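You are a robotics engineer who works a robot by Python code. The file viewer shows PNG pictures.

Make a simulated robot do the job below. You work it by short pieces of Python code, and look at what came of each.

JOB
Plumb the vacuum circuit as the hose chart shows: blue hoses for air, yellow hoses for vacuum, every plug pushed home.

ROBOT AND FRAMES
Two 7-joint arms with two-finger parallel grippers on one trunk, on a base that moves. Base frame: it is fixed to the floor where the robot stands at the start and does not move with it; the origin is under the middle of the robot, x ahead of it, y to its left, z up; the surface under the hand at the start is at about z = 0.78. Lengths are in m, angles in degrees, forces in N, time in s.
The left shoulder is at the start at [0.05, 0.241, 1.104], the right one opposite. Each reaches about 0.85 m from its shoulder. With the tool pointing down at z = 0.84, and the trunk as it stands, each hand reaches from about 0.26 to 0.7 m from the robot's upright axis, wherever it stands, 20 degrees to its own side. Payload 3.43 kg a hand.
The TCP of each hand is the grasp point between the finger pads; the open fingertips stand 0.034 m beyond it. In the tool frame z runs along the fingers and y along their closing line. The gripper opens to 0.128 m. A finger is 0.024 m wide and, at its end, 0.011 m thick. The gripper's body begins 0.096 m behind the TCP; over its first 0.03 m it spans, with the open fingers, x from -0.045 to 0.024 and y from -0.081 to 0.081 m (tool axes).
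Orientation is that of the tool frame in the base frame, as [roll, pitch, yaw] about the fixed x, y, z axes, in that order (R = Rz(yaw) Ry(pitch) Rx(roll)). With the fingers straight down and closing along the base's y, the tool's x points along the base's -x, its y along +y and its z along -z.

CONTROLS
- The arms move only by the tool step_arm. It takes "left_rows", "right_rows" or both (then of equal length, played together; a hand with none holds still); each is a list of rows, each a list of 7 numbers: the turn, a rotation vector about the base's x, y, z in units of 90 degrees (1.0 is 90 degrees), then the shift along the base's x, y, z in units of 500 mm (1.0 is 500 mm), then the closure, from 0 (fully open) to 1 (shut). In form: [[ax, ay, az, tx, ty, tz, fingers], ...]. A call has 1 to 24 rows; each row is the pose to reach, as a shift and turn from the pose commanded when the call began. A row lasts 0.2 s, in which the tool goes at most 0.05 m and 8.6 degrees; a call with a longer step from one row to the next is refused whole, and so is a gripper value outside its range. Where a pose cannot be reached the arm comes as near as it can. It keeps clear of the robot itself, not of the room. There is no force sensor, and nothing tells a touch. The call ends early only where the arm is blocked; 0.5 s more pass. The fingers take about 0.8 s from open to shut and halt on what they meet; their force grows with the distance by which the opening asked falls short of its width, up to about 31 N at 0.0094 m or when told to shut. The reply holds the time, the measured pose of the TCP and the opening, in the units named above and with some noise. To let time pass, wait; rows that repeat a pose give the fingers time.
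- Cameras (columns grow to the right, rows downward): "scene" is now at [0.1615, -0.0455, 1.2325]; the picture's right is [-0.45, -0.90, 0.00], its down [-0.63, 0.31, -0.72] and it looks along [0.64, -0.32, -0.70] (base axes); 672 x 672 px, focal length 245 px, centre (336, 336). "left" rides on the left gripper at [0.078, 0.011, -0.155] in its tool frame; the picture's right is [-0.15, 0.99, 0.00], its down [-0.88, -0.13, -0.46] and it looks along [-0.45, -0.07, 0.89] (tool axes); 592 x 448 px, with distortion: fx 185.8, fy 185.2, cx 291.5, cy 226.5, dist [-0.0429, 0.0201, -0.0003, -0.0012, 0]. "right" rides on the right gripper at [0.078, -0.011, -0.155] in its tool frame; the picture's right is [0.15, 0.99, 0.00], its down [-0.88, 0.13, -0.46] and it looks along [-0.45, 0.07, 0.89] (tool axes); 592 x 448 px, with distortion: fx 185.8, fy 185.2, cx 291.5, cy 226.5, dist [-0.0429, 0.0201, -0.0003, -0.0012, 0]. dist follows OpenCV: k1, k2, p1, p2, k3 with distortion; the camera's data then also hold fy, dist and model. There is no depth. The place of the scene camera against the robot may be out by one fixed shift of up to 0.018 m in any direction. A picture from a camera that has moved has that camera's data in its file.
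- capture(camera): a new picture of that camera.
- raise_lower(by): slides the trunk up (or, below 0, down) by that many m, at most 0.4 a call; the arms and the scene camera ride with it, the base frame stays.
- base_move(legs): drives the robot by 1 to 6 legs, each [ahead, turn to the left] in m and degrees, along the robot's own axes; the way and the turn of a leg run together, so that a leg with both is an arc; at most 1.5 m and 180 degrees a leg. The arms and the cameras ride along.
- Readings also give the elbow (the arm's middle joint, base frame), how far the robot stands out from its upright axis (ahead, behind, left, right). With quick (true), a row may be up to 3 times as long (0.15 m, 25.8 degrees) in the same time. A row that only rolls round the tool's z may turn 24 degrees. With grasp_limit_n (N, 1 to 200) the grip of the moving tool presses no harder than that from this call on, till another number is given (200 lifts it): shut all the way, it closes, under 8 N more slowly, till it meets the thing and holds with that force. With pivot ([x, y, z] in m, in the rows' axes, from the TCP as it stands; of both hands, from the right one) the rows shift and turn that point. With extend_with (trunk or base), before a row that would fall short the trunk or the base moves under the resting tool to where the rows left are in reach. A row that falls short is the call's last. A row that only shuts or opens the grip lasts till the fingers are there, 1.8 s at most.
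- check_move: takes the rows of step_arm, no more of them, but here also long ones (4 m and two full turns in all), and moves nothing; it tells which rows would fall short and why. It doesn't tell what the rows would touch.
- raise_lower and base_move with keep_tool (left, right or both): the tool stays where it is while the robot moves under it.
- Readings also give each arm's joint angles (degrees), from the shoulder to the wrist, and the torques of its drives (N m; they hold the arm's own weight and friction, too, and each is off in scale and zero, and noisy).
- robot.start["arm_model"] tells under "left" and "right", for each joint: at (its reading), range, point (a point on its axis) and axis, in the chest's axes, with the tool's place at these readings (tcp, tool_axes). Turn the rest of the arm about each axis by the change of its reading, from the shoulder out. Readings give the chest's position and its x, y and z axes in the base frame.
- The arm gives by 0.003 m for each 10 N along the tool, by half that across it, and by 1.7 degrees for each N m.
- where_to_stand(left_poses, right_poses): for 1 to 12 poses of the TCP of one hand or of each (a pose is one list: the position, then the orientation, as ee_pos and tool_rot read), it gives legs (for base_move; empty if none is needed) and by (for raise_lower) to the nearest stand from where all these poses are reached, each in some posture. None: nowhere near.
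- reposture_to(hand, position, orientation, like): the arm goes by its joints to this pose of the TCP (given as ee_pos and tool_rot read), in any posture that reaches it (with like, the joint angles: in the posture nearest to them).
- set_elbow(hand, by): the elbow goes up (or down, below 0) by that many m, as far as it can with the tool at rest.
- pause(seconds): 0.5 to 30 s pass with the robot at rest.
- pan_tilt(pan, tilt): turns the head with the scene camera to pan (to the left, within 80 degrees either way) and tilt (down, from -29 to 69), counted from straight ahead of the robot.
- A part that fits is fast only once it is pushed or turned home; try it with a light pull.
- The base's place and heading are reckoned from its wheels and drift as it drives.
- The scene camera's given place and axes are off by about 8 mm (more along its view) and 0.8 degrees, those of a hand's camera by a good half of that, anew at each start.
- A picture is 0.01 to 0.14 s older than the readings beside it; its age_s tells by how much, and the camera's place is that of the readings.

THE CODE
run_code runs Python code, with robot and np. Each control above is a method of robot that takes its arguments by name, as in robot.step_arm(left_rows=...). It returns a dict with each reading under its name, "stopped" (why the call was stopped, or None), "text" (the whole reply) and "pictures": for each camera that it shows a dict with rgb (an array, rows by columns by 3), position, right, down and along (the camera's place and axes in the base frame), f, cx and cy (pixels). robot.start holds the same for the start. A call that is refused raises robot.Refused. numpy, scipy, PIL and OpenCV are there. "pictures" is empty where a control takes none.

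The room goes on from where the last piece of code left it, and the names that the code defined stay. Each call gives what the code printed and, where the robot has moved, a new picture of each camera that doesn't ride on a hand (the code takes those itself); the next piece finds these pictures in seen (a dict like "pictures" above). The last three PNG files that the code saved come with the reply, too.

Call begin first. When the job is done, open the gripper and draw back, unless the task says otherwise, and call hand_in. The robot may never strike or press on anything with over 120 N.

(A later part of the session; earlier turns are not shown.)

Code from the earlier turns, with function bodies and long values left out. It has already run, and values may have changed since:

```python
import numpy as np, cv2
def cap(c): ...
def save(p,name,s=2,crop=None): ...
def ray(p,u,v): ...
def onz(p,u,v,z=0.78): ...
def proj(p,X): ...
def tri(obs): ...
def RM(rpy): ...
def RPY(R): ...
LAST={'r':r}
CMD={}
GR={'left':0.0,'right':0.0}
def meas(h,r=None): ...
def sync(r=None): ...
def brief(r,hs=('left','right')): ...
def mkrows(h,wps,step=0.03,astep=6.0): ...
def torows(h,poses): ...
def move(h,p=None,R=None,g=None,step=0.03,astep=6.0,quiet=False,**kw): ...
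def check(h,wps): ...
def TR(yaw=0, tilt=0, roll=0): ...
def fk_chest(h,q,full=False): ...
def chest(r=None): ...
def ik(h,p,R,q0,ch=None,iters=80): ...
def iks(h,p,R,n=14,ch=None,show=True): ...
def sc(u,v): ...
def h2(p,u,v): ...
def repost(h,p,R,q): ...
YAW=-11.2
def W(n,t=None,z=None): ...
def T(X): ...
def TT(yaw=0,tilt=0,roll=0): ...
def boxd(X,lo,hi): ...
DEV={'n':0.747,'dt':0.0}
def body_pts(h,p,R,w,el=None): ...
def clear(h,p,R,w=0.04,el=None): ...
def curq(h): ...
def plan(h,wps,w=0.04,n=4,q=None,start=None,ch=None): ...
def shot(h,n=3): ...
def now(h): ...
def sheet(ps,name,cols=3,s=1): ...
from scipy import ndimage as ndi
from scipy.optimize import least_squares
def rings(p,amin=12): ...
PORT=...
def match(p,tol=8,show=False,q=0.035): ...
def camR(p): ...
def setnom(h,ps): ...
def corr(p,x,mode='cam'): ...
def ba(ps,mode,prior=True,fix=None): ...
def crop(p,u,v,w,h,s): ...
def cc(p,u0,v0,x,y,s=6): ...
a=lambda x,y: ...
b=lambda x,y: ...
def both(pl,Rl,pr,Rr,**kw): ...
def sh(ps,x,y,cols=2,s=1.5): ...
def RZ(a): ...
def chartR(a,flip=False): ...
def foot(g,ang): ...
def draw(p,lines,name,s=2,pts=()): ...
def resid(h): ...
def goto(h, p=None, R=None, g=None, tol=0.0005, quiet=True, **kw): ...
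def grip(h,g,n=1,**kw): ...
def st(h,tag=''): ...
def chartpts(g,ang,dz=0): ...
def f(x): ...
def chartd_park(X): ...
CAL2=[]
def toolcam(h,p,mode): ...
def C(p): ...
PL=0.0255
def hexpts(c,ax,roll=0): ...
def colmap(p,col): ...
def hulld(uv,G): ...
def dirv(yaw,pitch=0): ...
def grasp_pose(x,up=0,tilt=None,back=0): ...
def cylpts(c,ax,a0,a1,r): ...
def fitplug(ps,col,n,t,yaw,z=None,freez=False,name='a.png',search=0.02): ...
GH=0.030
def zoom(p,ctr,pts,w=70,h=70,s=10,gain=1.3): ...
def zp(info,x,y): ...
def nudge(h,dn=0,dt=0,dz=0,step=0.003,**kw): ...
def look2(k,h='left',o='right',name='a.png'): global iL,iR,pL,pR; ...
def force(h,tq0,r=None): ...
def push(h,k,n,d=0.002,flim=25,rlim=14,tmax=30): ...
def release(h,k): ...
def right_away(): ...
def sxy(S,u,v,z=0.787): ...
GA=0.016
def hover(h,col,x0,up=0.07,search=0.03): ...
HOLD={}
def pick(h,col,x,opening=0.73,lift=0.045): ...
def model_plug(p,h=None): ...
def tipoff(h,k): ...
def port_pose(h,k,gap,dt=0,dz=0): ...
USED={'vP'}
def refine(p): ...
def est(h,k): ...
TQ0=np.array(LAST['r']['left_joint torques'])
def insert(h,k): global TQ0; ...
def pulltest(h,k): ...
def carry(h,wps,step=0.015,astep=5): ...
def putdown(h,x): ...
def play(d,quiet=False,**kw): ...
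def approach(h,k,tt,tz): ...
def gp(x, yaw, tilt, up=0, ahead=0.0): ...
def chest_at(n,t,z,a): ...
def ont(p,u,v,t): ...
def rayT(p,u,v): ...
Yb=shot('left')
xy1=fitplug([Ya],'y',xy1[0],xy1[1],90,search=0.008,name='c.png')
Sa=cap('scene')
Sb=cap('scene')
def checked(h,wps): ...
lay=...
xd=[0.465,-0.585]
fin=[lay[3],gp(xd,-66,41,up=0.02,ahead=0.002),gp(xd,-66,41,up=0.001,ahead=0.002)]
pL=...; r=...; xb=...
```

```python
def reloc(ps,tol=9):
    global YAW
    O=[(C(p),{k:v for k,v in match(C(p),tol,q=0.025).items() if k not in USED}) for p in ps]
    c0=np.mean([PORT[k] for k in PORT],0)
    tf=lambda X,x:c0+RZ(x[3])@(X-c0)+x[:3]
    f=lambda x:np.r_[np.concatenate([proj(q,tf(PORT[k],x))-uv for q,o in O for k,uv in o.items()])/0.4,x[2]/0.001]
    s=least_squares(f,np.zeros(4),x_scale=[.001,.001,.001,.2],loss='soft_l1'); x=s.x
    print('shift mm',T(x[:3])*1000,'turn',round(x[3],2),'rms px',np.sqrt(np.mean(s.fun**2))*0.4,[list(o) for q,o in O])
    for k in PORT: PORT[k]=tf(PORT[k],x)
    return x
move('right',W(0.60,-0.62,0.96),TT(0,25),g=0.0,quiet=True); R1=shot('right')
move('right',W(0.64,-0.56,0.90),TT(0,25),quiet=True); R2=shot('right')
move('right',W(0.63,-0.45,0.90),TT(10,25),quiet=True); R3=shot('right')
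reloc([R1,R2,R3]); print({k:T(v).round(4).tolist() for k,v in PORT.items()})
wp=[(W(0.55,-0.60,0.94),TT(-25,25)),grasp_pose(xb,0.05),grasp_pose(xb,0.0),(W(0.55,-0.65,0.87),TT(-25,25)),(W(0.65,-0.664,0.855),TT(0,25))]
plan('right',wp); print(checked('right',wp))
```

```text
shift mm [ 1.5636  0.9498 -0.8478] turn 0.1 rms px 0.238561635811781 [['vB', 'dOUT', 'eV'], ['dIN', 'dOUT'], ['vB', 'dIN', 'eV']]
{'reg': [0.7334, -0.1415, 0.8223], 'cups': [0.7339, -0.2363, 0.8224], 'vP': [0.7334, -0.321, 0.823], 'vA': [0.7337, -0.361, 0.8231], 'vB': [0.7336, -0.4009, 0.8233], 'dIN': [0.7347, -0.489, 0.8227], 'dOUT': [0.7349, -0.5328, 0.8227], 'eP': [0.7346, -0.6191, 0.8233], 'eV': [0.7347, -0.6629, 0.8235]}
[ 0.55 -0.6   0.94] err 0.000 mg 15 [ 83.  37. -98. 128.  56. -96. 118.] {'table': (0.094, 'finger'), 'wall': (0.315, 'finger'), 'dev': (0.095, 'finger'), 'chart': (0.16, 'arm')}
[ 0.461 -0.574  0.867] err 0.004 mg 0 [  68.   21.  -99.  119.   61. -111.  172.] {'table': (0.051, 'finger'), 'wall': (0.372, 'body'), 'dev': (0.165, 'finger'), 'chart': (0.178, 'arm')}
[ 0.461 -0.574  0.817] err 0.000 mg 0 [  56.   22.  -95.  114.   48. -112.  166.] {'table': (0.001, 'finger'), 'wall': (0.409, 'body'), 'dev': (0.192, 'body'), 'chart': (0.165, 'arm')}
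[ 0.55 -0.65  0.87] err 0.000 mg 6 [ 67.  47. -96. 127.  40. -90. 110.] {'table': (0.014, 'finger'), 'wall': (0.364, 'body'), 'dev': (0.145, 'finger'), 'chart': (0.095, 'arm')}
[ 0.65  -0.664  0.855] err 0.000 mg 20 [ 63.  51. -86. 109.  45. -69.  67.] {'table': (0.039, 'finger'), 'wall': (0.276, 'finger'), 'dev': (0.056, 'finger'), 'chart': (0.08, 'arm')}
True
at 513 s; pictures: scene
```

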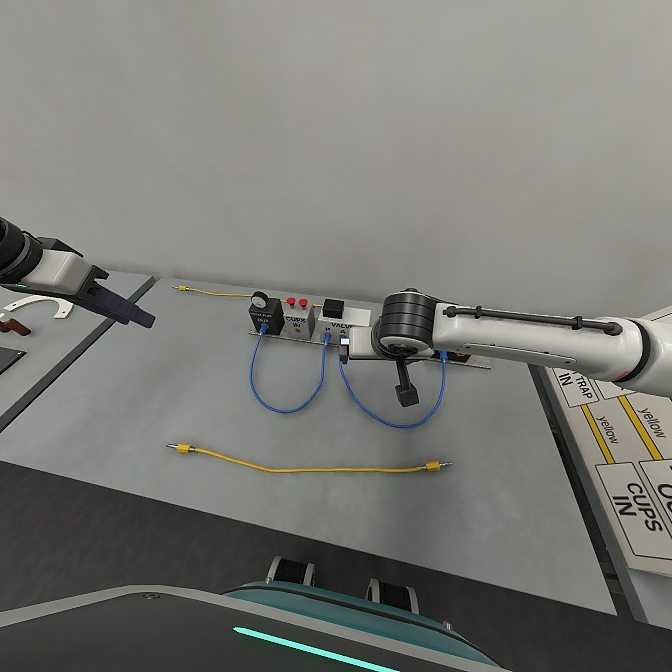

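```python
DEV['n']=0.733
def pick(h,col,x,opening=0.73,lift=0.045,dyaw=0):
    x=np.array(x,float); gx=lambda x:np.r_[x[:3],x[3]+dyaw]
    goto(h,*grasp_pose(gx(x),0.012),g=opening,step=0.015,tol=0.001)
    p=shot(h); x1=fitplug([p],col,x[0],x[1],x[3],name=None,search=0.008); x[:2]=x1[:2]; x[3]=(x[3]+x1[3])/2
    r=goto(h,*grasp_pose(gx(x),0.0),step=0.006)
    p0=shot(h); x2=fitplug([p0],col,x[0],x[1],x[3],name=None,search=0.008)
    d=W(x2[:3])-p0['tcp']; ax=dirv(x[3]+dyaw); ga=d@ax; gh=-d[2]; lat=d@np.cross([0,0,1],ax)
    print('in hand: ahead %.4f below %.4f lateral %.4f'%(ga,gh,lat))
    if abs(ga-GA)>0.003 or abs(gh-GH)>0.0025 or abs(lat)>0.004 or r['stopped']: print('NOT closing'); save(p0,'b.png'); return False
    HOLD[h]=(ga,gh)
    if dyaw: grip(h,0.82)
    grip(h,0.88); grip(h,1.0,2); st(h,'closed')
    p1=shot(h)
    move(h,CMD[h][0]+[0,0,lift],step=0.012,quiet=True)
    p2=shot(h); print('w',p2['w'])
    sheet([crop(q,295,215,70,90,6) for q in (p0,p1,p2)],'c.png',3)
    return True
move('right',*wp[0],g=0.65,quiet=True)
goto('right',*grasp_pose(np.r_[xb[:3],-62],0.045),tol=0.002); p=shot('right'); x=fitplug([p],'y',xb[0],xb[1],xb[3],search=0.012); brief(LAST['r'],['right'])
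ok=pick('right','y',x,dyaw=8,lift=0.035)
if ok:
    carry('right',[(W(0.55,-0.65,0.87),TT(-28,25)),port_pose('right','eV',0.04,0,0.005)])
    goto('right',*port_pose('right','eV',0.012),step=0.01); print(now('right'))
    look2('eV',h='right',o=None); save(pL,'b.png'); est('right','eV')
```

```text
plug n,t,z,yaw,pad [  0.4647  -0.5902   0.787  -71.0649  -0.186 ] rms 0.093
right [0.3371, -0.6534, 0.8622] [-179.8, 24.9, 107.1] w 0.0443 q [66.3, 21.8, -99.9, 122.2, 55.4, -110.9, 165.2] elb [0.3075, -0.8565, 1.1013]
plug n,t,z,yaw,pad [  0.4651  -0.5877   0.787  -71.4499  -0.2902] rms 0.1
plug n,t,z,yaw,pad [  0.4645  -0.5885   0.787  -69.3867  -0.581 ] rms 0.124
in hand: ahead 0.0171 below 0.0288 lateral -0.0005
closed tcp [ 0.4569 -0.5734  0.8175] res [-1.1 -0.   0.5] [-0.03  0.29 -0.27] w 0.0156 tq [9.44, -0.72, 4.38, 2.58, -0.1, -0.14, -0.06] cz 1.2231
w 0.0156
{'table': (0.037, 'finger'), 'wall': (0.264, 'finger'), 'dev': (0.044, 'finger'), 'chart': (0.132, 'arm')}
tip off mm [-11.1  -0.8   0.5]
reading [-11.2  -0.9   0.4] vision [-10.9  -1.3  -0.2] ['dIN', 'dOUT']
at 534 s; pictures: scene, c.png, a.png, b.png
```

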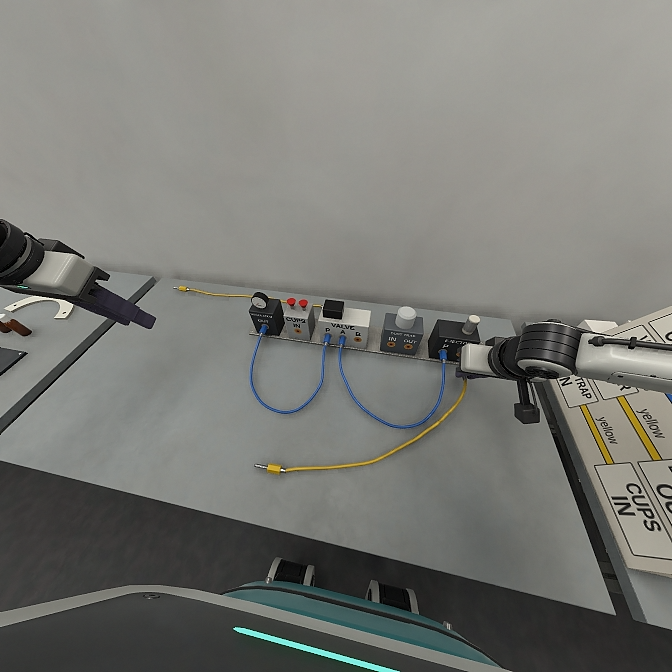

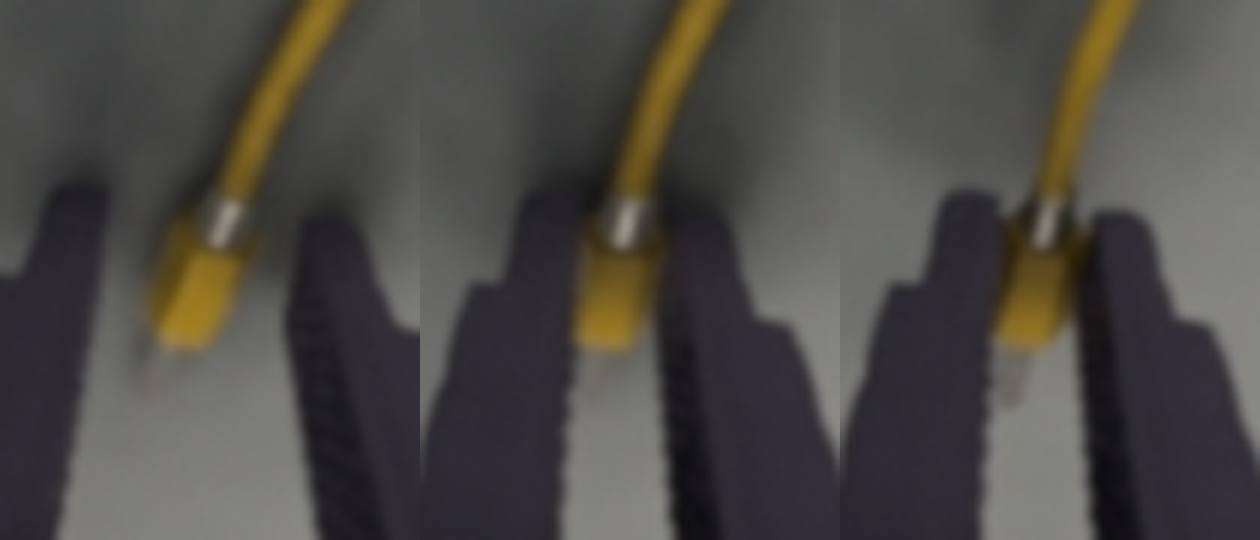

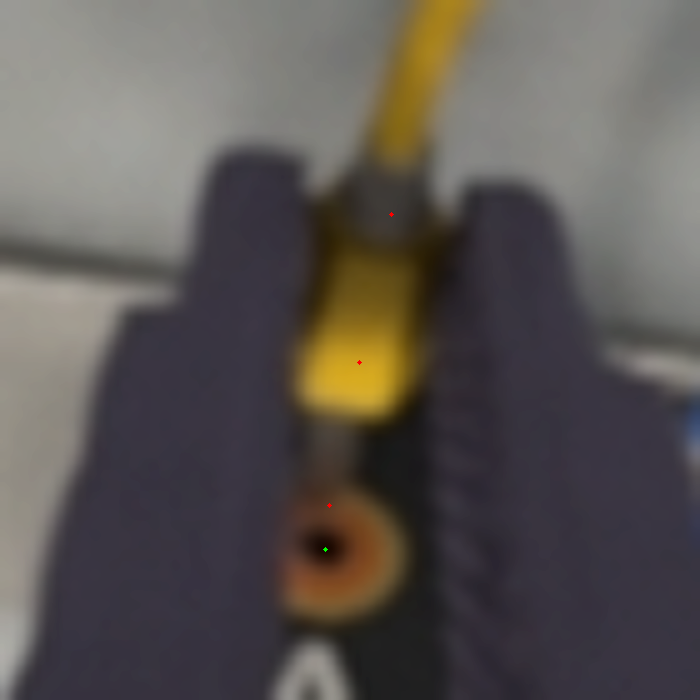

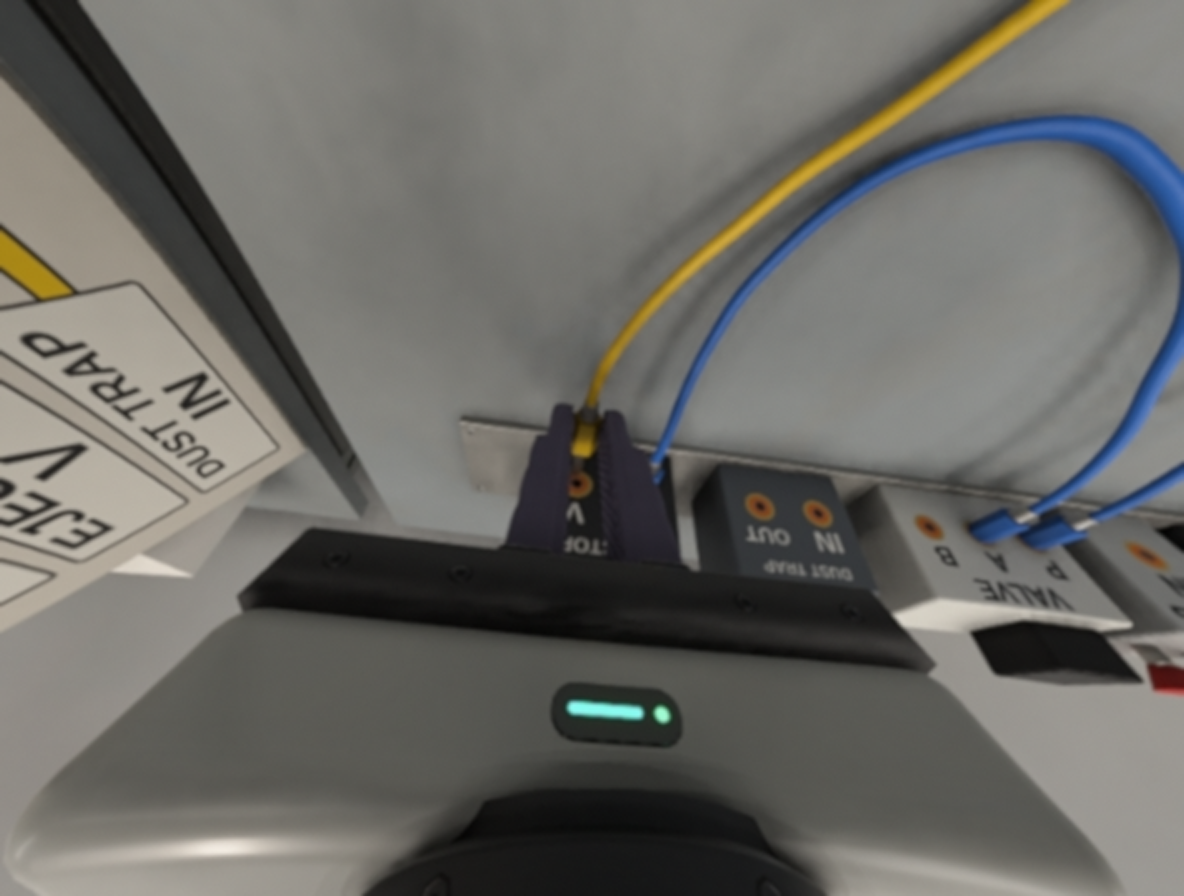

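```python
approach('right','eV',0.6,0.4); look2('eV',h='right',o=None,name='b.png')
ok=insert('right','eV'); look2('eV',h='right',o=None)
```

```text
reading [-11.2  -0.9   0.4] vision [-11.3  -1.5   0.1] ['vB', 'dIN', 'dOUT']
reading [-6.6  0.5 -1. ] vision [-5.9  0.2 -0.4] ['vB', 'dIN', 'dOUT']
reading [-3.3  2.6  1.1] vision [-2.6  0.5  0.8] ['vB', 'dIN', 'dOUT']
tip off mm [-3.3  2.6  1.1]
-1.6/2N -1.4/8N
resists at the mouth [-1.4282  0.7344  0.5601] [ 8.1646  0.1816 -1.6963]
tip off mm [-1.3  0.6  0.6]
at 540 s; pictures: scene, b.png, a.png
```

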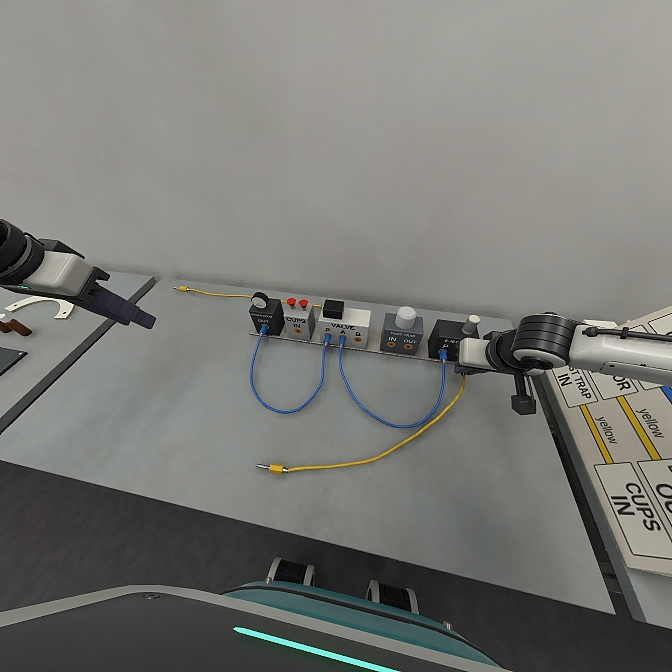

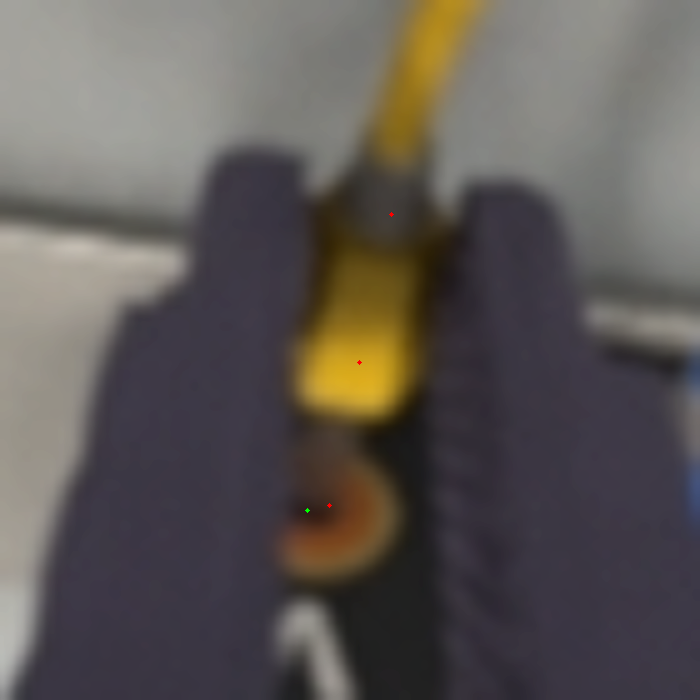

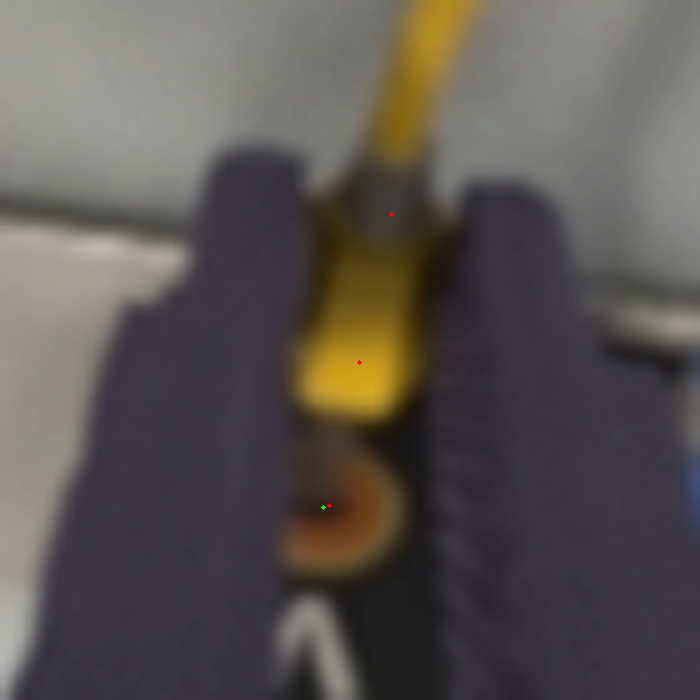

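```python
t0_=est('right','eV')
d=resid('right')[0][0]/1000
nudge('right',d-0.003); t_=est('right','eV')
for i in range(3):
    nudge('right',(t0_[0]-2-t_[0])/1000,0.7*(t0_[1]+0.2-t_[1])/1000,0.8*(t0_[2]+1.3-t_[2])/1000); t_=est('right','eV')
    if abs(t_[1]-t0_[1]-0.2)<0.5 and abs(t_[2]-t0_[2]-1.3)<0.4: break
look2('eV',h='right',o=None,name='b.png')
ok=insert('right','eV'); look2('eV',h='right',o=None)
```

```text
reading [4.1 1.3 0.9] vision [5.3 0.2 0.9] ['vB', 'dIN', 'dOUT']
reading [2.5 2.7 0.4] vision [3.3 0.5 0.8] ['vB', 'dIN', 'dOUT']
reading [2.2 2.6 0.7] vision [2.8 0.5 1.1] ['vB', 'dIN', 'dOUT']
reading [2.  1.5 2.2] vision [2.8 0.  1.4] ['vB', 'dIN', 'dOUT']
reading [2.  1.5 2.3] vision [3.  0.  1.6] ['vB', 'dIN', 'dOUT']
tip off mm [2.9 1.  1.1]
5.4/-0N 7.7/-0N 8.6/2N 14.1/1N 15.2/3N 14.5/6N 16.3/9N 19.8/9N 24.5/9N 26.5/9N 26.5/11N 26.6/15N 26.7/18N 26.2/21N
end [26.2  1.6  0.1] F [21.3  2.8 -5.8] res [-12.8  -0.7  -1.2] [-0.4  2.2 -0.1]
tip off mm [26.2  1.6  0. ]
at 553 s; pictures: scene, b.png, a.png
```

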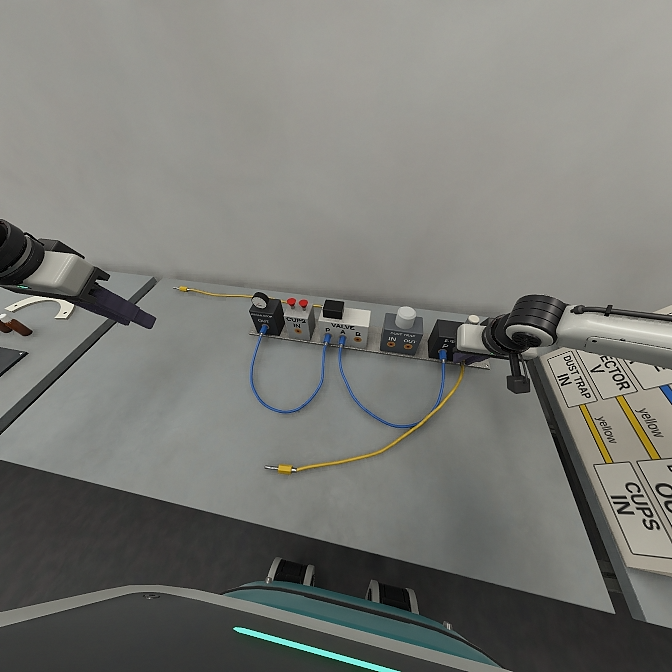

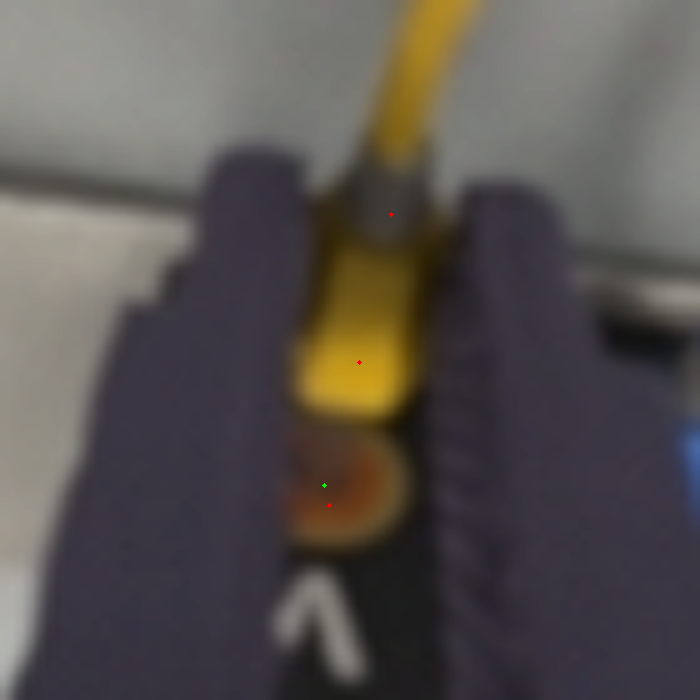

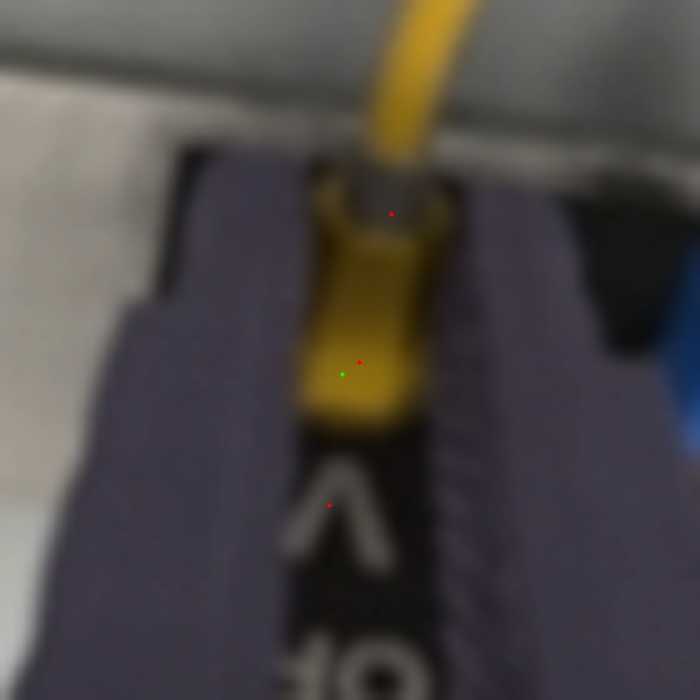

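```python
pulltest('right','eV'); release('right','eV'); USED.add('eV')
pL=shot('right'); pts=[(PORT[k]-W(a,0,0),(255,0,0)) for k in('eP','eV') for a in(0,PL)]
im,_=zoom(pL,(PORT['eP']+PORT['eV'])/2,pts,w=100,h=70); save(im,'a.png',1)
S=cap('scene')
a_=sxy(S,286,469); b_=sxy(S,265,467); c_=sxy(S,297,470); yaw=np.degrees(np.arctan2(*(b_-c_)[[1,0]])); print(a_,yaw)
x0=np.r_[a_+[0.006,0.004,0],yaw]
wp=[(W(0.54,-0.48,0.94),TT(45,25)),grasp_pose(x0,0.05),grasp_pose(x0,0.0),(W(0.47,-0.42,0.88),TT(65,25)),(W(0.56,-0.50,0.88),TT(25,25)),(W(0.64,-0.533,0.86),TT(0,25))]
plan('right',wp); print(checked('right',wp))
```

```text
pull: moved 0.5 mm at [-7.4  1.   1.9]
reseat [26.6  1.   1.4] [ 5.9  3.2 -2.6]
[ 0.4007 -0.3061  0.787 ] 96.35611105528753
[ 0.54 -0.48  0.94] err 0.000 mg 18 [ 77.  36. -92. 126.  57. -71.  50.] {'table': (0.114, 'finger'), 'wall': (0.283, 'finger'), 'dev': (0.064, 'finger'), 'chart': (0.133, 'arm')}
[ 0.408 -0.318  0.867] err 0.000 mg 19 [ 64.   9. -96. 111.  58. -65.   8.] {'table': (0.051, 'finger'), 'wall': (0.373, 'body'), 'dev': (0.184, 'body'), 'chart': (0.167, 'arm')}
[ 0.408 -0.318  0.817] err 0.000 mg 32 [ 51.  10. -92. 105.  51. -66.   0.] {'table': (0.001, 'finger'), 'wall': (0.416, 'arm'), 'dev': (0.233, 'body'), 'chart': (0.212, 'arm')}
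[ 0.47 -0.42  0.88] err 0.000 mg 19 [ 53.  27. -83. 124.  44. -77.  29.] {'table': (0.017, 'finger'), 'wall': (0.405, 'body'), 'dev': (0.2, 'body'), 'chart': (0.14, 'arm')}
[ 0.56 -0.5   0.88] err 0.000 mg 19 [ 55.  33. -81. 121.  38. -82.  60.] {'table': (0.064, 'finger'), 'wall': (0.356, 'body'), 'dev': (0.137, 'finger'), 'chart': (0.121, 'arm')}
[ 0.64  -0.533  0.86 ] err 0.000 mg 26 [ 59.  29. -82. 104.  38. -83.  76.] {'table': (0.044, 'finger'), 'wall': (0.288, 'finger'), 'dev': (0.068, 'finger'), 'chart': (0.126, 'arm')}
True
at 561 s; pictures: scene, a.png
```

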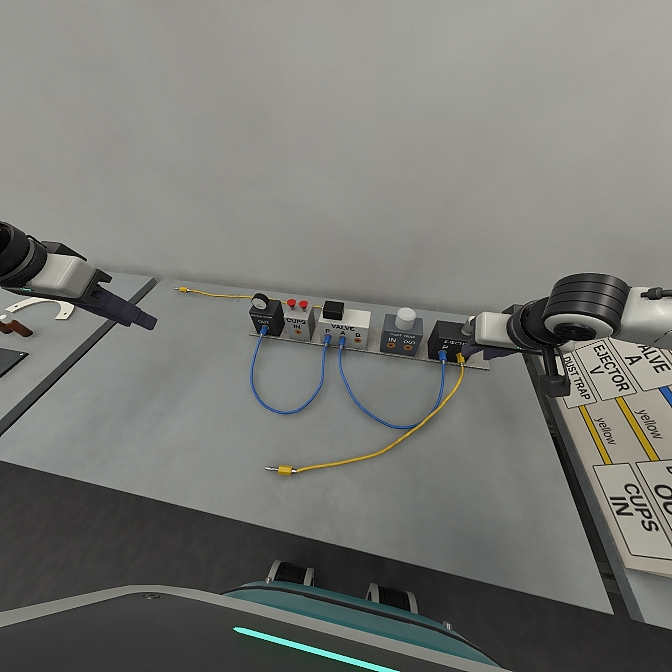

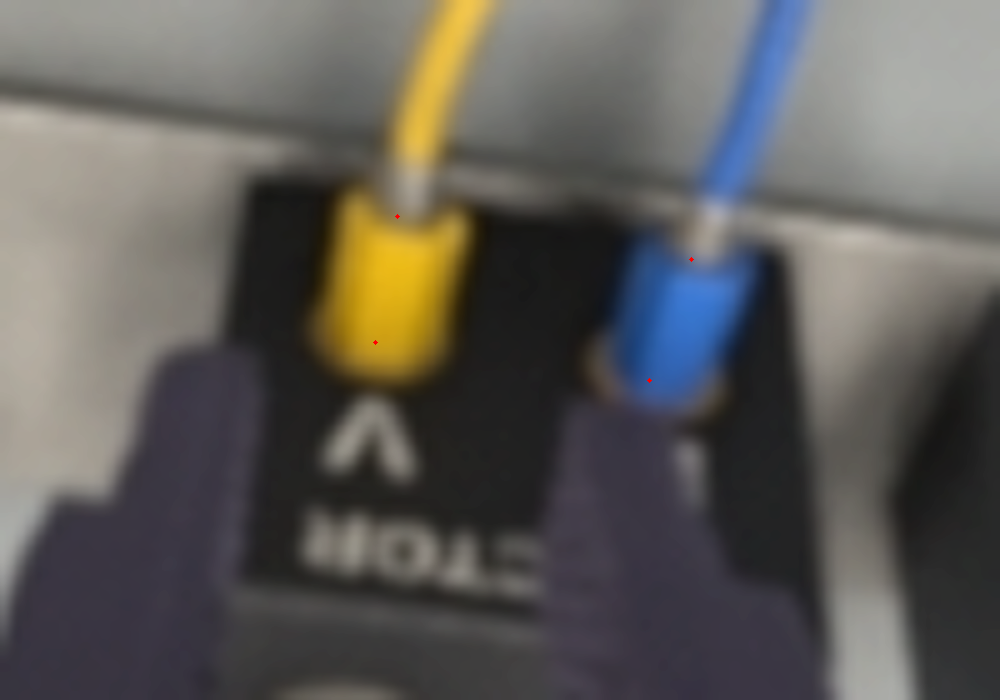

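```python
move('right',*wp[0],quiet=True)
x=hover('right','y',x0,up=0.05,search=0.025); brief(LAST['r'],['right'])
ok=pick('right','y',x,lift=0.05)
if ok:
    carry('right',[wp[3],wp[4],port_pose('right','dOUT',0.04,0,0.008)])
    goto('right',*port_pose('right','dOUT',0.012),step=0.01); print(now('right'))
    look2('dOUT',h='right',o=None); save(pL,'b.png'); est('right','dOUT')
```

```text
plug n,t,z,yaw,pad [ 0.4048 -0.2998  0.787  95.4942  0.0101] rms 0.084
right [0.3388, -0.3912, 0.8665] [179.8, 25.0, -94.6] w 0.0449 q [84.5, 3.5, -113.5, 110.3, 67.4, -46.0, 19.7] elb [0.3637, -0.7699, 1.1907]
plug n,t,z,yaw,pad [ 0.4058 -0.2999  0.787  95.463  -0.2749] rms 0.097
plug n,t,z,yaw,pad [ 0.4059 -0.2987  0.787  96.056  -0.3417] rms 0.098
in hand: ahead 0.0177 below 0.0295 lateral -0.0001
closed tcp [ 0.4066 -0.3164  0.816 ] res [-0.8 -0.6 -1. ] [-0.11  0.08  0.16] w 0.0152 tq [11.25, -1.33, 6.04, 1.94, -0.12, 0.38, -0.04] cz 1.2255
w 0.0152
{'table': (0.037, 'finger'), 'wall': (0.267, 'finger'), 'dev': (0.047, 'finger'), 'chart': (0.187, 'arm')}
tip off mm [-13.7  -0.4   0.5]
reading [-13.6  -0.5   0.6] vision [-10.9  -0.1  -1.1] ['cups', 'vB']
at 585 s; pictures: scene, c.png, a.png, b.png
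```

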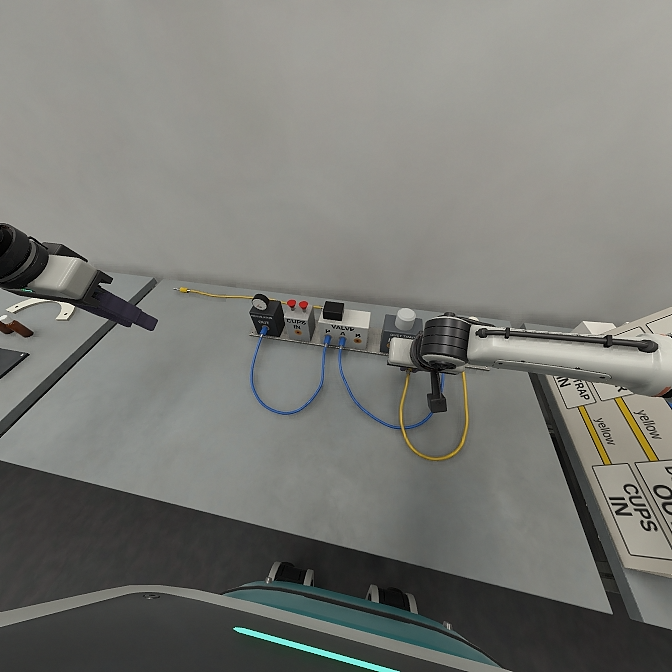

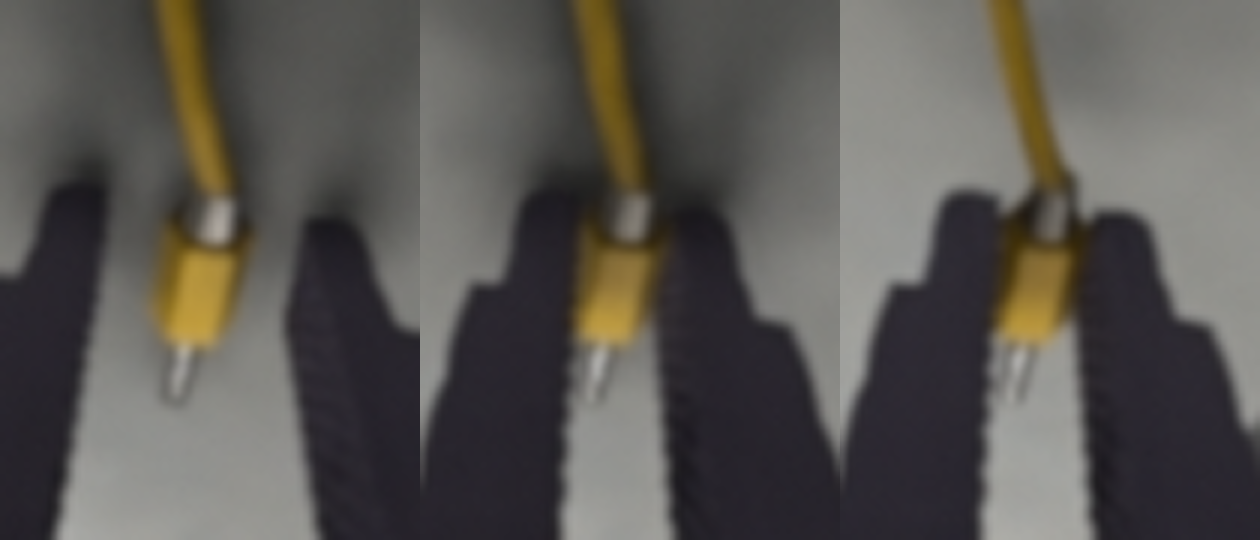

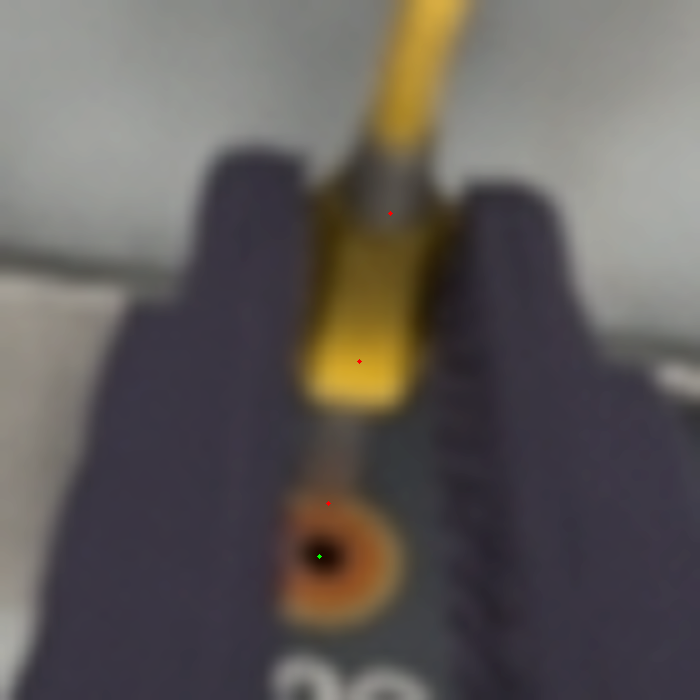

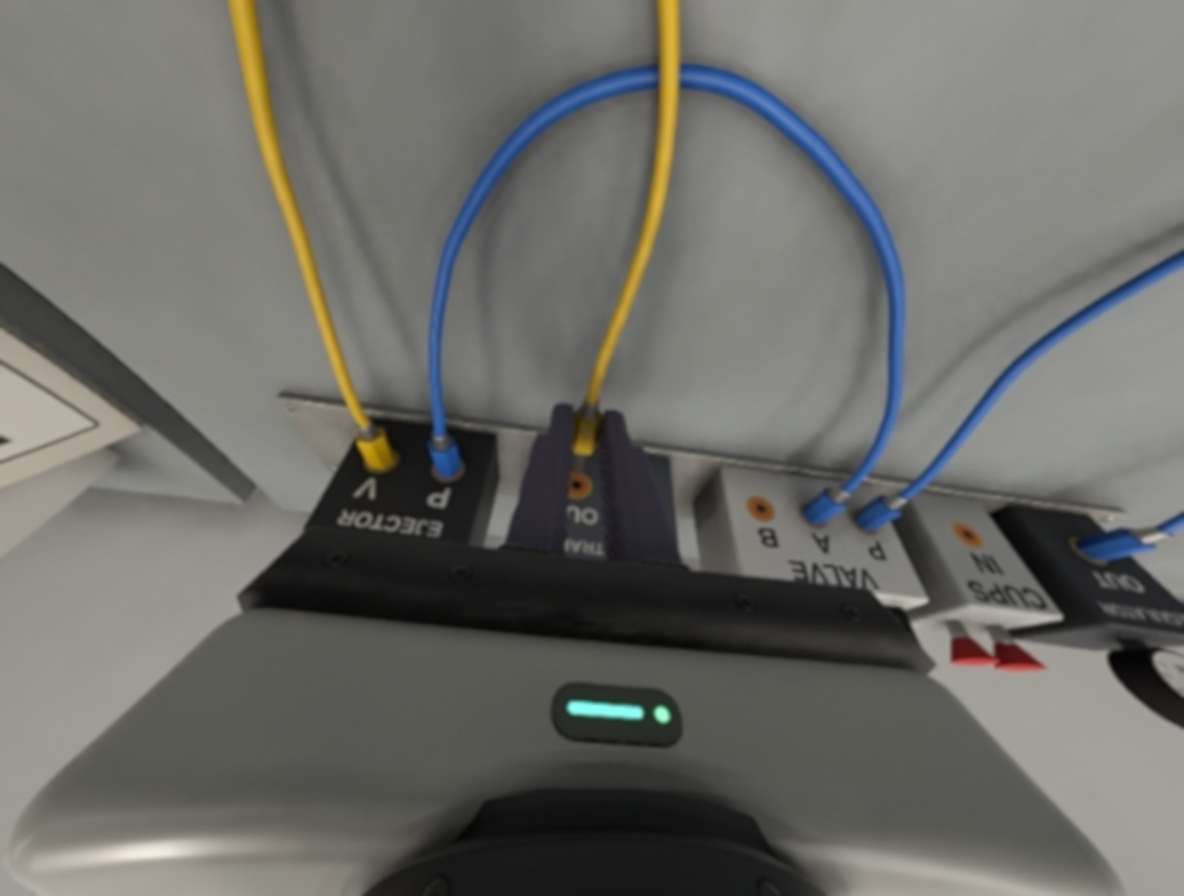

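```python
RR0=[0.0089]
def rimfit(p,k,freeR=False):
    q=C(p); im=p['rgb'].astype(float); d=im[...,0]-im[...,2]
    c=PORT[k].copy(); e1=W(0,1,0); e2=np.array([0,0,1.])
    angs=np.radians(np.arange(-30,101,8) if p['h']=='right' else np.arange(50,211,8))
    if freeR=='all': angs=np.radians(np.arange(0,360,10))
    for it in range(3):
        E=[]
        for a in angs:
            u=np.cos(a)*e1+np.sin(a)*e2; rr=np.linspace(0.0055,0.013,40); uv=proj(q,c+np.outer(rr,u))
            v=ndi.map_coordinates(d,[uv[:,1],uv[:,0]],order=3); i0=int(np.argmax(v[:14])); th=(v[i0]+v[-4:].mean())/2
            j=i0+np.argmax(v[i0:]<th)
            if j>i0 and v[i0]-v[-4:].mean()>20: E.append(c+u*np.interp(th,[v[j],v[j-1]],[rr[j],rr[j-1]]))
        if len(E)<8: return None
        E=np.array(E)-PORT[k]; E=np.c_[E@e1,E@e2]
        s=least_squares(lambda x:np.r_[np.hypot(*(E-x[:2]).T)-x[2],(x[2]-RR0[0])*(0.01 if freeR else 30)]*1000,[0,0,RR0[0]],x_scale=0.001,loss='soft_l1',f_scale=0.3)
        c=PORT[k]+s.x[0]*e1+s.x[1]*e2
    if freeR: print(k,'rim',s.x*1000)
    return proj(q,c)
for p_,k in [(R2,'dIN'),(R2,'dOUT'),(R3,'vB'),(CAL2[1],'eV')]: print(rimfit(p_,k,'all'),rimfit(p_,k),match(C(p_),5).get(k))
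```

```text
dIN rim [-0.4327  0.1036  9.9538]
[332.9916 229.1494] [333.6536 229.6674] [332.9149 229.35  ]
dOUT rim [-0.7541 -0.0173  9.9523]
[306.3407 225.7347] [307.0075 226.3471] [306.2492 225.936 ]
vB rim [ 0.8216 -0.6154  9.6028]
[306.2472 232.9957] [306.5811 233.3832] [306.1025 233.1516]
eV rim [-1.4689 -0.2917 10.0655]
[242.0588 235.2015] [242.8098 236.0205] [242.0084 235.3757]
at 585 s; pictures: none, as the robot has not moved
```

```python
def est(h,k):
    p=shot(h); q=C(p); RR0[0]=0.0096 if k in('cups','vB','vA','vP') else 0.00995
    o={kk:v for kk,v in match(q,5,q=0.024).items() if kk not in USED and kk!=k}
    uv=rimfit(p,k); wt={kk:0.6 for kk in o}
    if uv is not None: o[k]=uv; wt[k]=0.2
    def f(d):
        qq=dict(q); qq['position']=q['position']+d
        return np.r_[np.concatenate([(proj(qq,PORT[kk])-u)/wt[kk] for kk,u in o.items()]),d/0.0012]
    d=least_squares(f,np.zeros(3),x_scale=0.001).x
    t_=T(model_plug(p)[2]+d-PORT[k])*1000
    print('reading',tipoff(h,k).round(1),'vision',t_.round(1),list(o)); return t_
def approach(h,k,tt,tz,gap=3.5):
    t_=est(h,k)
    if t_[0]<-9:
        nudge(h,(-7-t_[0])/1000,(tt-t_[1])/1000,(tz-t_[2])/1000); t_=est(h,k)
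    for i in range(5):
        nudge(h,(-gap-t_[0])/1000,0.7*(tt-t_[1])/1000,0.7*(tz-t_[2])/1000); t_=est(h,k)
        if abs(t_[1]-tt)<0.5 and abs(t_[2]-tz)<0.5: break
    return t_
approach('right','dOUT',0.4,0.8); look2('dOUT',h='right',o=None,name='b.png')
ok=insert('right','dOUT'); look2('dOUT',h='right',o=None)
```

```text
reading [-13.6  -0.5   0.6] vision [-11.9  -0.9  -0.4] ['cups', 'vB', 'dOUT']
reading [-9.3 -0.5  1.8] vision [-7.4  0.1  0.9] ['cups', 'vB', 'dOUT']
reading [-5.  -0.2  1.6] vision [-3.  -0.1  0.7] ['cups', 'vB', 'dOUT']
tip off mm [-5.  -0.2  1.6]
-3.1/0N 1.7/0N 3.0/0N 7.8/1N 10.2/1N 11.3/3N 15.4/3N 16.4/4N 17.5/6N 19.4/10N 22.1/10N 26.4/9N 28.1/9N 29.8/10N 29.8/13N 29.9/16N 29.9/20N
end [29.9  1.8  1.3] F [19.6  1.8 -3.6] res [-12.5  -0.2   0.9] [-0.1  0.7  0.5]
tip off mm [29.9  1.7  1.1]
at 598 s; pictures: scene, b.png, a.png
```

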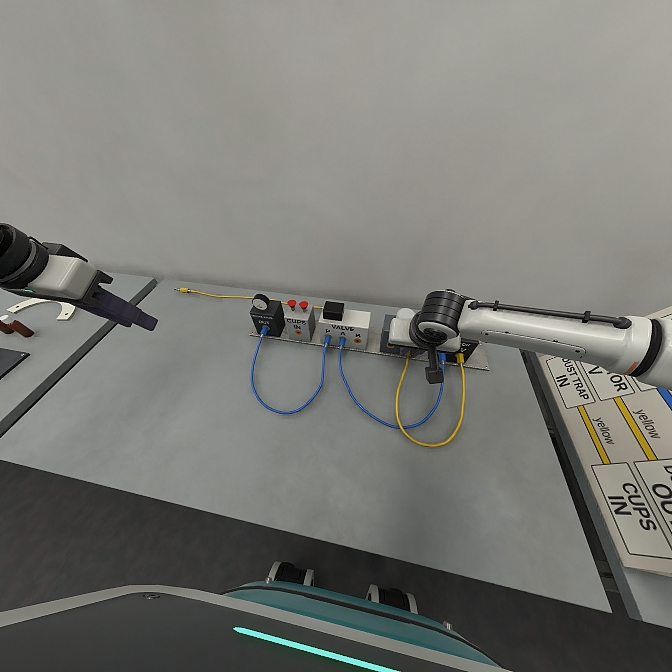

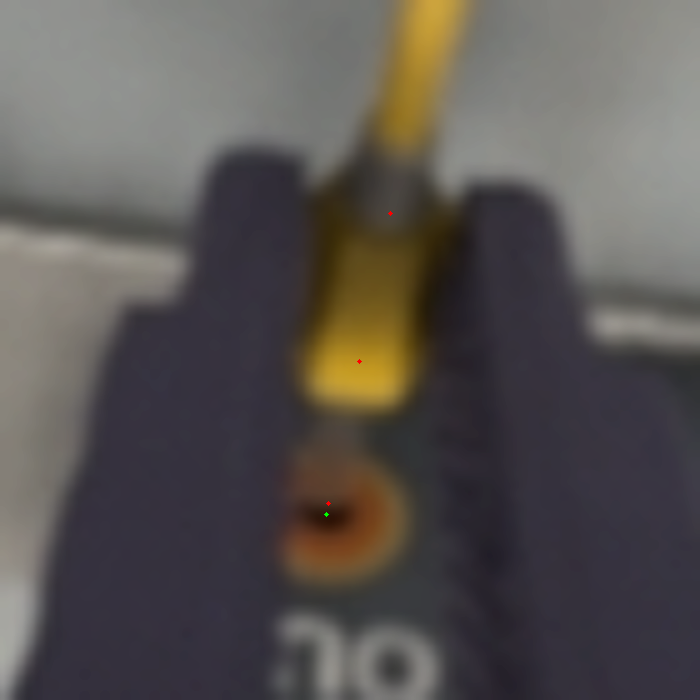

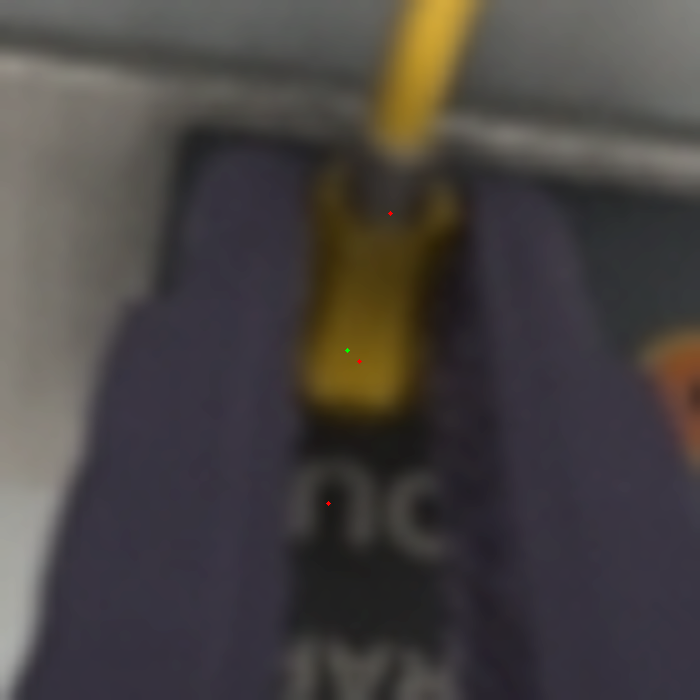

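```python
def release(h,k):
    d=resid(h)[0][0]/1000
    nudge(h,d+0.004,step=0.003); tot=0
    for i in range(5):
        nudge(h,0.002); F=force(h,TQ0)
        if F[0]>14: break
    print('reseat',tipoff(h,k).round(1),F.round(1))
    nudge(h,-min(0.008,F[0]/2000),step=0.003); print('relaxed',force(h,TQ0).round(1))
    grip(h,0.86); grip(h,0.74)
    pp,RR=CMD[h]; move(h,pp+W(-0.012,0,0.03),step=0.01,quiet=True); move(h,pp+W(-0.03,0,0.07),step=0.02,quiet=True)
pulltest('right','dOUT'); release('right','dOUT'); USED.add('dOUT')
pL=shot('right'); save(pL,'c.png')
move('right',W(0.56,-0.58,1.14),TT(10,20),quiet=True)
move('left',W(0.47,0.15,1.12),TT(45,35),g=0.57,quiet=True)
r=robot.raise_lower(by=1.162-LAST['r']['chest position'][2]); sync(r)
r=robot.base_move(legs=[[0,-25]]); sync(r); brief(r); print(r['robot x, y, heading'],T(r['chest position']),now('right'),now('left'))
wp=[(W(0.74,0.1,1.02),TT(45,42)),gp(xy1,50,45,up=0.09,ahead=0.04),gp(xy1,52,45,up=0.04,ahead=0.003),gp(xy1,52,45,ahead=0.002)]
plan('left',wp,w=0.055); print(checked('left',wp))
```

```text
pull: moved 0.1 mm at [-8.6 -3.4  4.1]
reseat [28.8  1.6  1.2] [15.5  0.3 -3.7]
relaxed [ 3.  -1.2  0.5]
left [0.6727, -0.1834, 1.0518] [-180.0, 35.0, -171.8] w 0.0552 q [35.8, 130.2, -44.7, 121.9, 85.9, -51.0, 60.0] elb [0.2964, -0.0428, 1.3287]
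right [0.3065, -0.8217, 1.0726] [179.8, 20.2, 153.4] w 0.0337 q [106.8, 44.2, -81.1, 123.9, 92.5, -93.6, 71.2] elb [0.0187, -0.987, 1.2333]
[0.0553, -0.4701, -35.8] [ 0.1423 -0.4487  1.1632] {'table': (0.256, 'finger'), 'wall': (0.458, 'body'), 'dev': (0.274, 'finger'), 'chart': (0.186, 'arm')} {'table': (0.237, 'finger'), 'wall': (0.217, 'finger'), 'dev': (0.083, 'finger'), 'chart': (0.819, 'body')}
[0.74 0.1  1.02] err 0.000 mg 21 [ 43. 116. -56. 101.  65. -60.  75.] {'table': (0.207, 'finger'), 'wall': (0.163, 'finger'), 'dev': (0.097, 'finger'), 'chart': (0.844, 'body')}
[0.848 0.175 0.904] err 0.000 mg 37 [ 39.  84. -52.  59.  51. -52.  67.] {'table': (0.091, 'finger'), 'wall': (0.055, 'finger'), 'dev': (0.125, 'cam'), 'chart': (0.905, 'cam')}
[0.872 0.203 0.854] err 0.000 mg 30 [ 46.  69. -49.  33.  47. -44.  54.] {'table': (0.041, 'finger'), 'wall': (0.03, 'finger'), 'dev': (0.128, 'cam'), 'chart': (0.852, 'arm')}
[0.873 0.204 0.814] err 0.000 mg 16 [ 49.  61. -48.  19.  46. -37.  48.] {'table': (0.001, 'finger'), 'wall': (0.03, 'finger'), 'dev': (0.112, 'arm'), 'chart': (0.816, 'arm')}
True
at 615 s; pictures: scene, c.png
```

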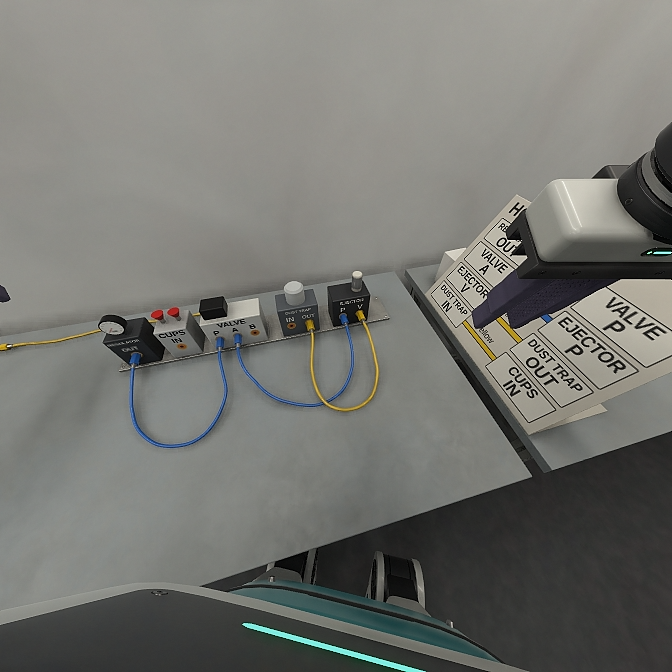

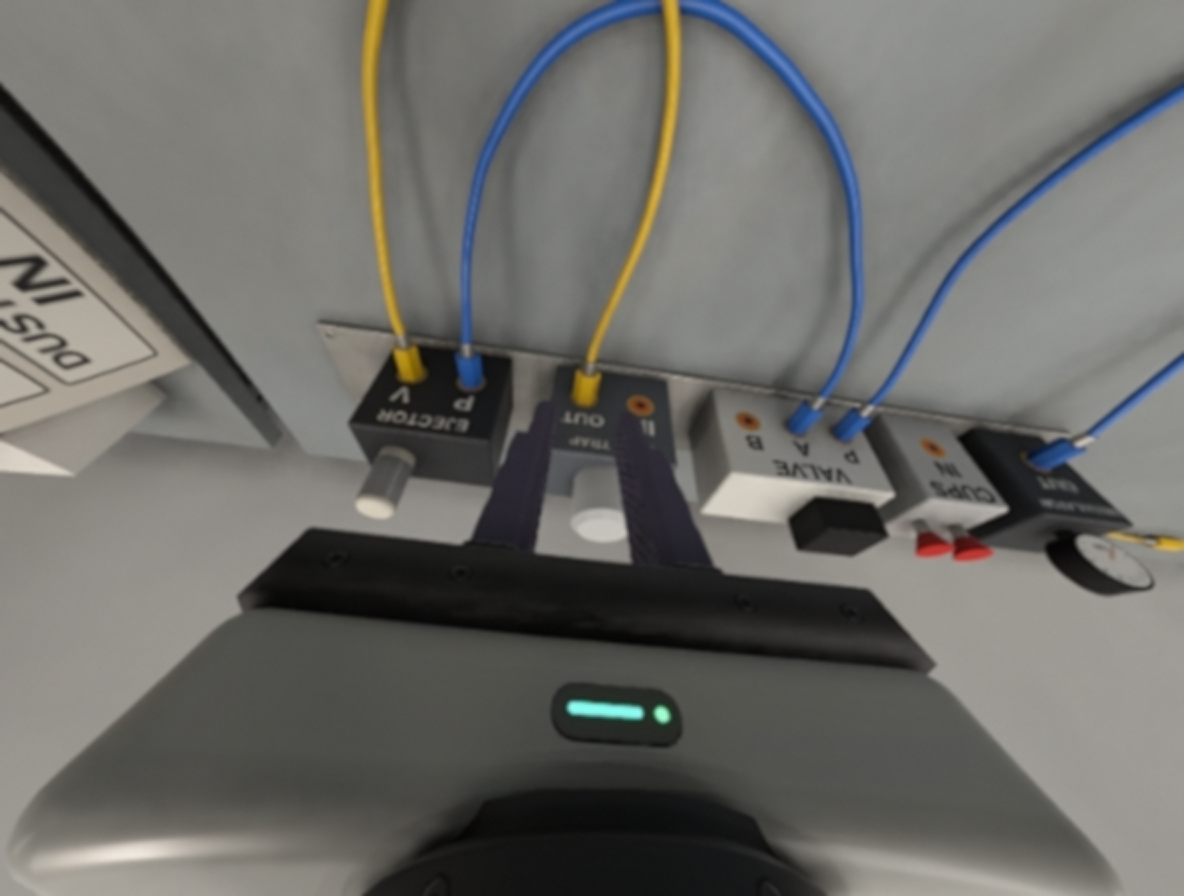

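```python
r=robot.pan_tilt(pan=45,tilt=45); LAST['r']=r
move('left',*wp[0],quiet=True); goto('left',*gp(xy1,50,45,up=0.09,ahead=0.06),step=0.02,tol=0.002); Ya=shot('left'); save(Ya,'b.png')
xy1=fitplug([Ya],'y',xy1[0],xy1[1],90,search=0.012,name=None)
for u,v in [(0,180),(200,270),(400,365),(587,447)]: print(T(onz(*h2(C(Yb),u,v),0.78)))
q=C(Ya); draw(q,[(W(n_,-0.1,0.78),W(n_,0.34,0.78)) for n_ in(0.92,0.95)],'a.png')
```

```text
plug n,t,z,yaw,pad [ 0.8832  0.2186  0.787  90.0117 -0.2964] rms 0.12
[0.936  0.0336 0.78  ]
[0.933  0.0733 0.78  ]
[0.9315 0.1613 0.78  ]
[0.9184 0.3495 0.78  ]
at 622 s; pictures: scene, b.png, a.png
```

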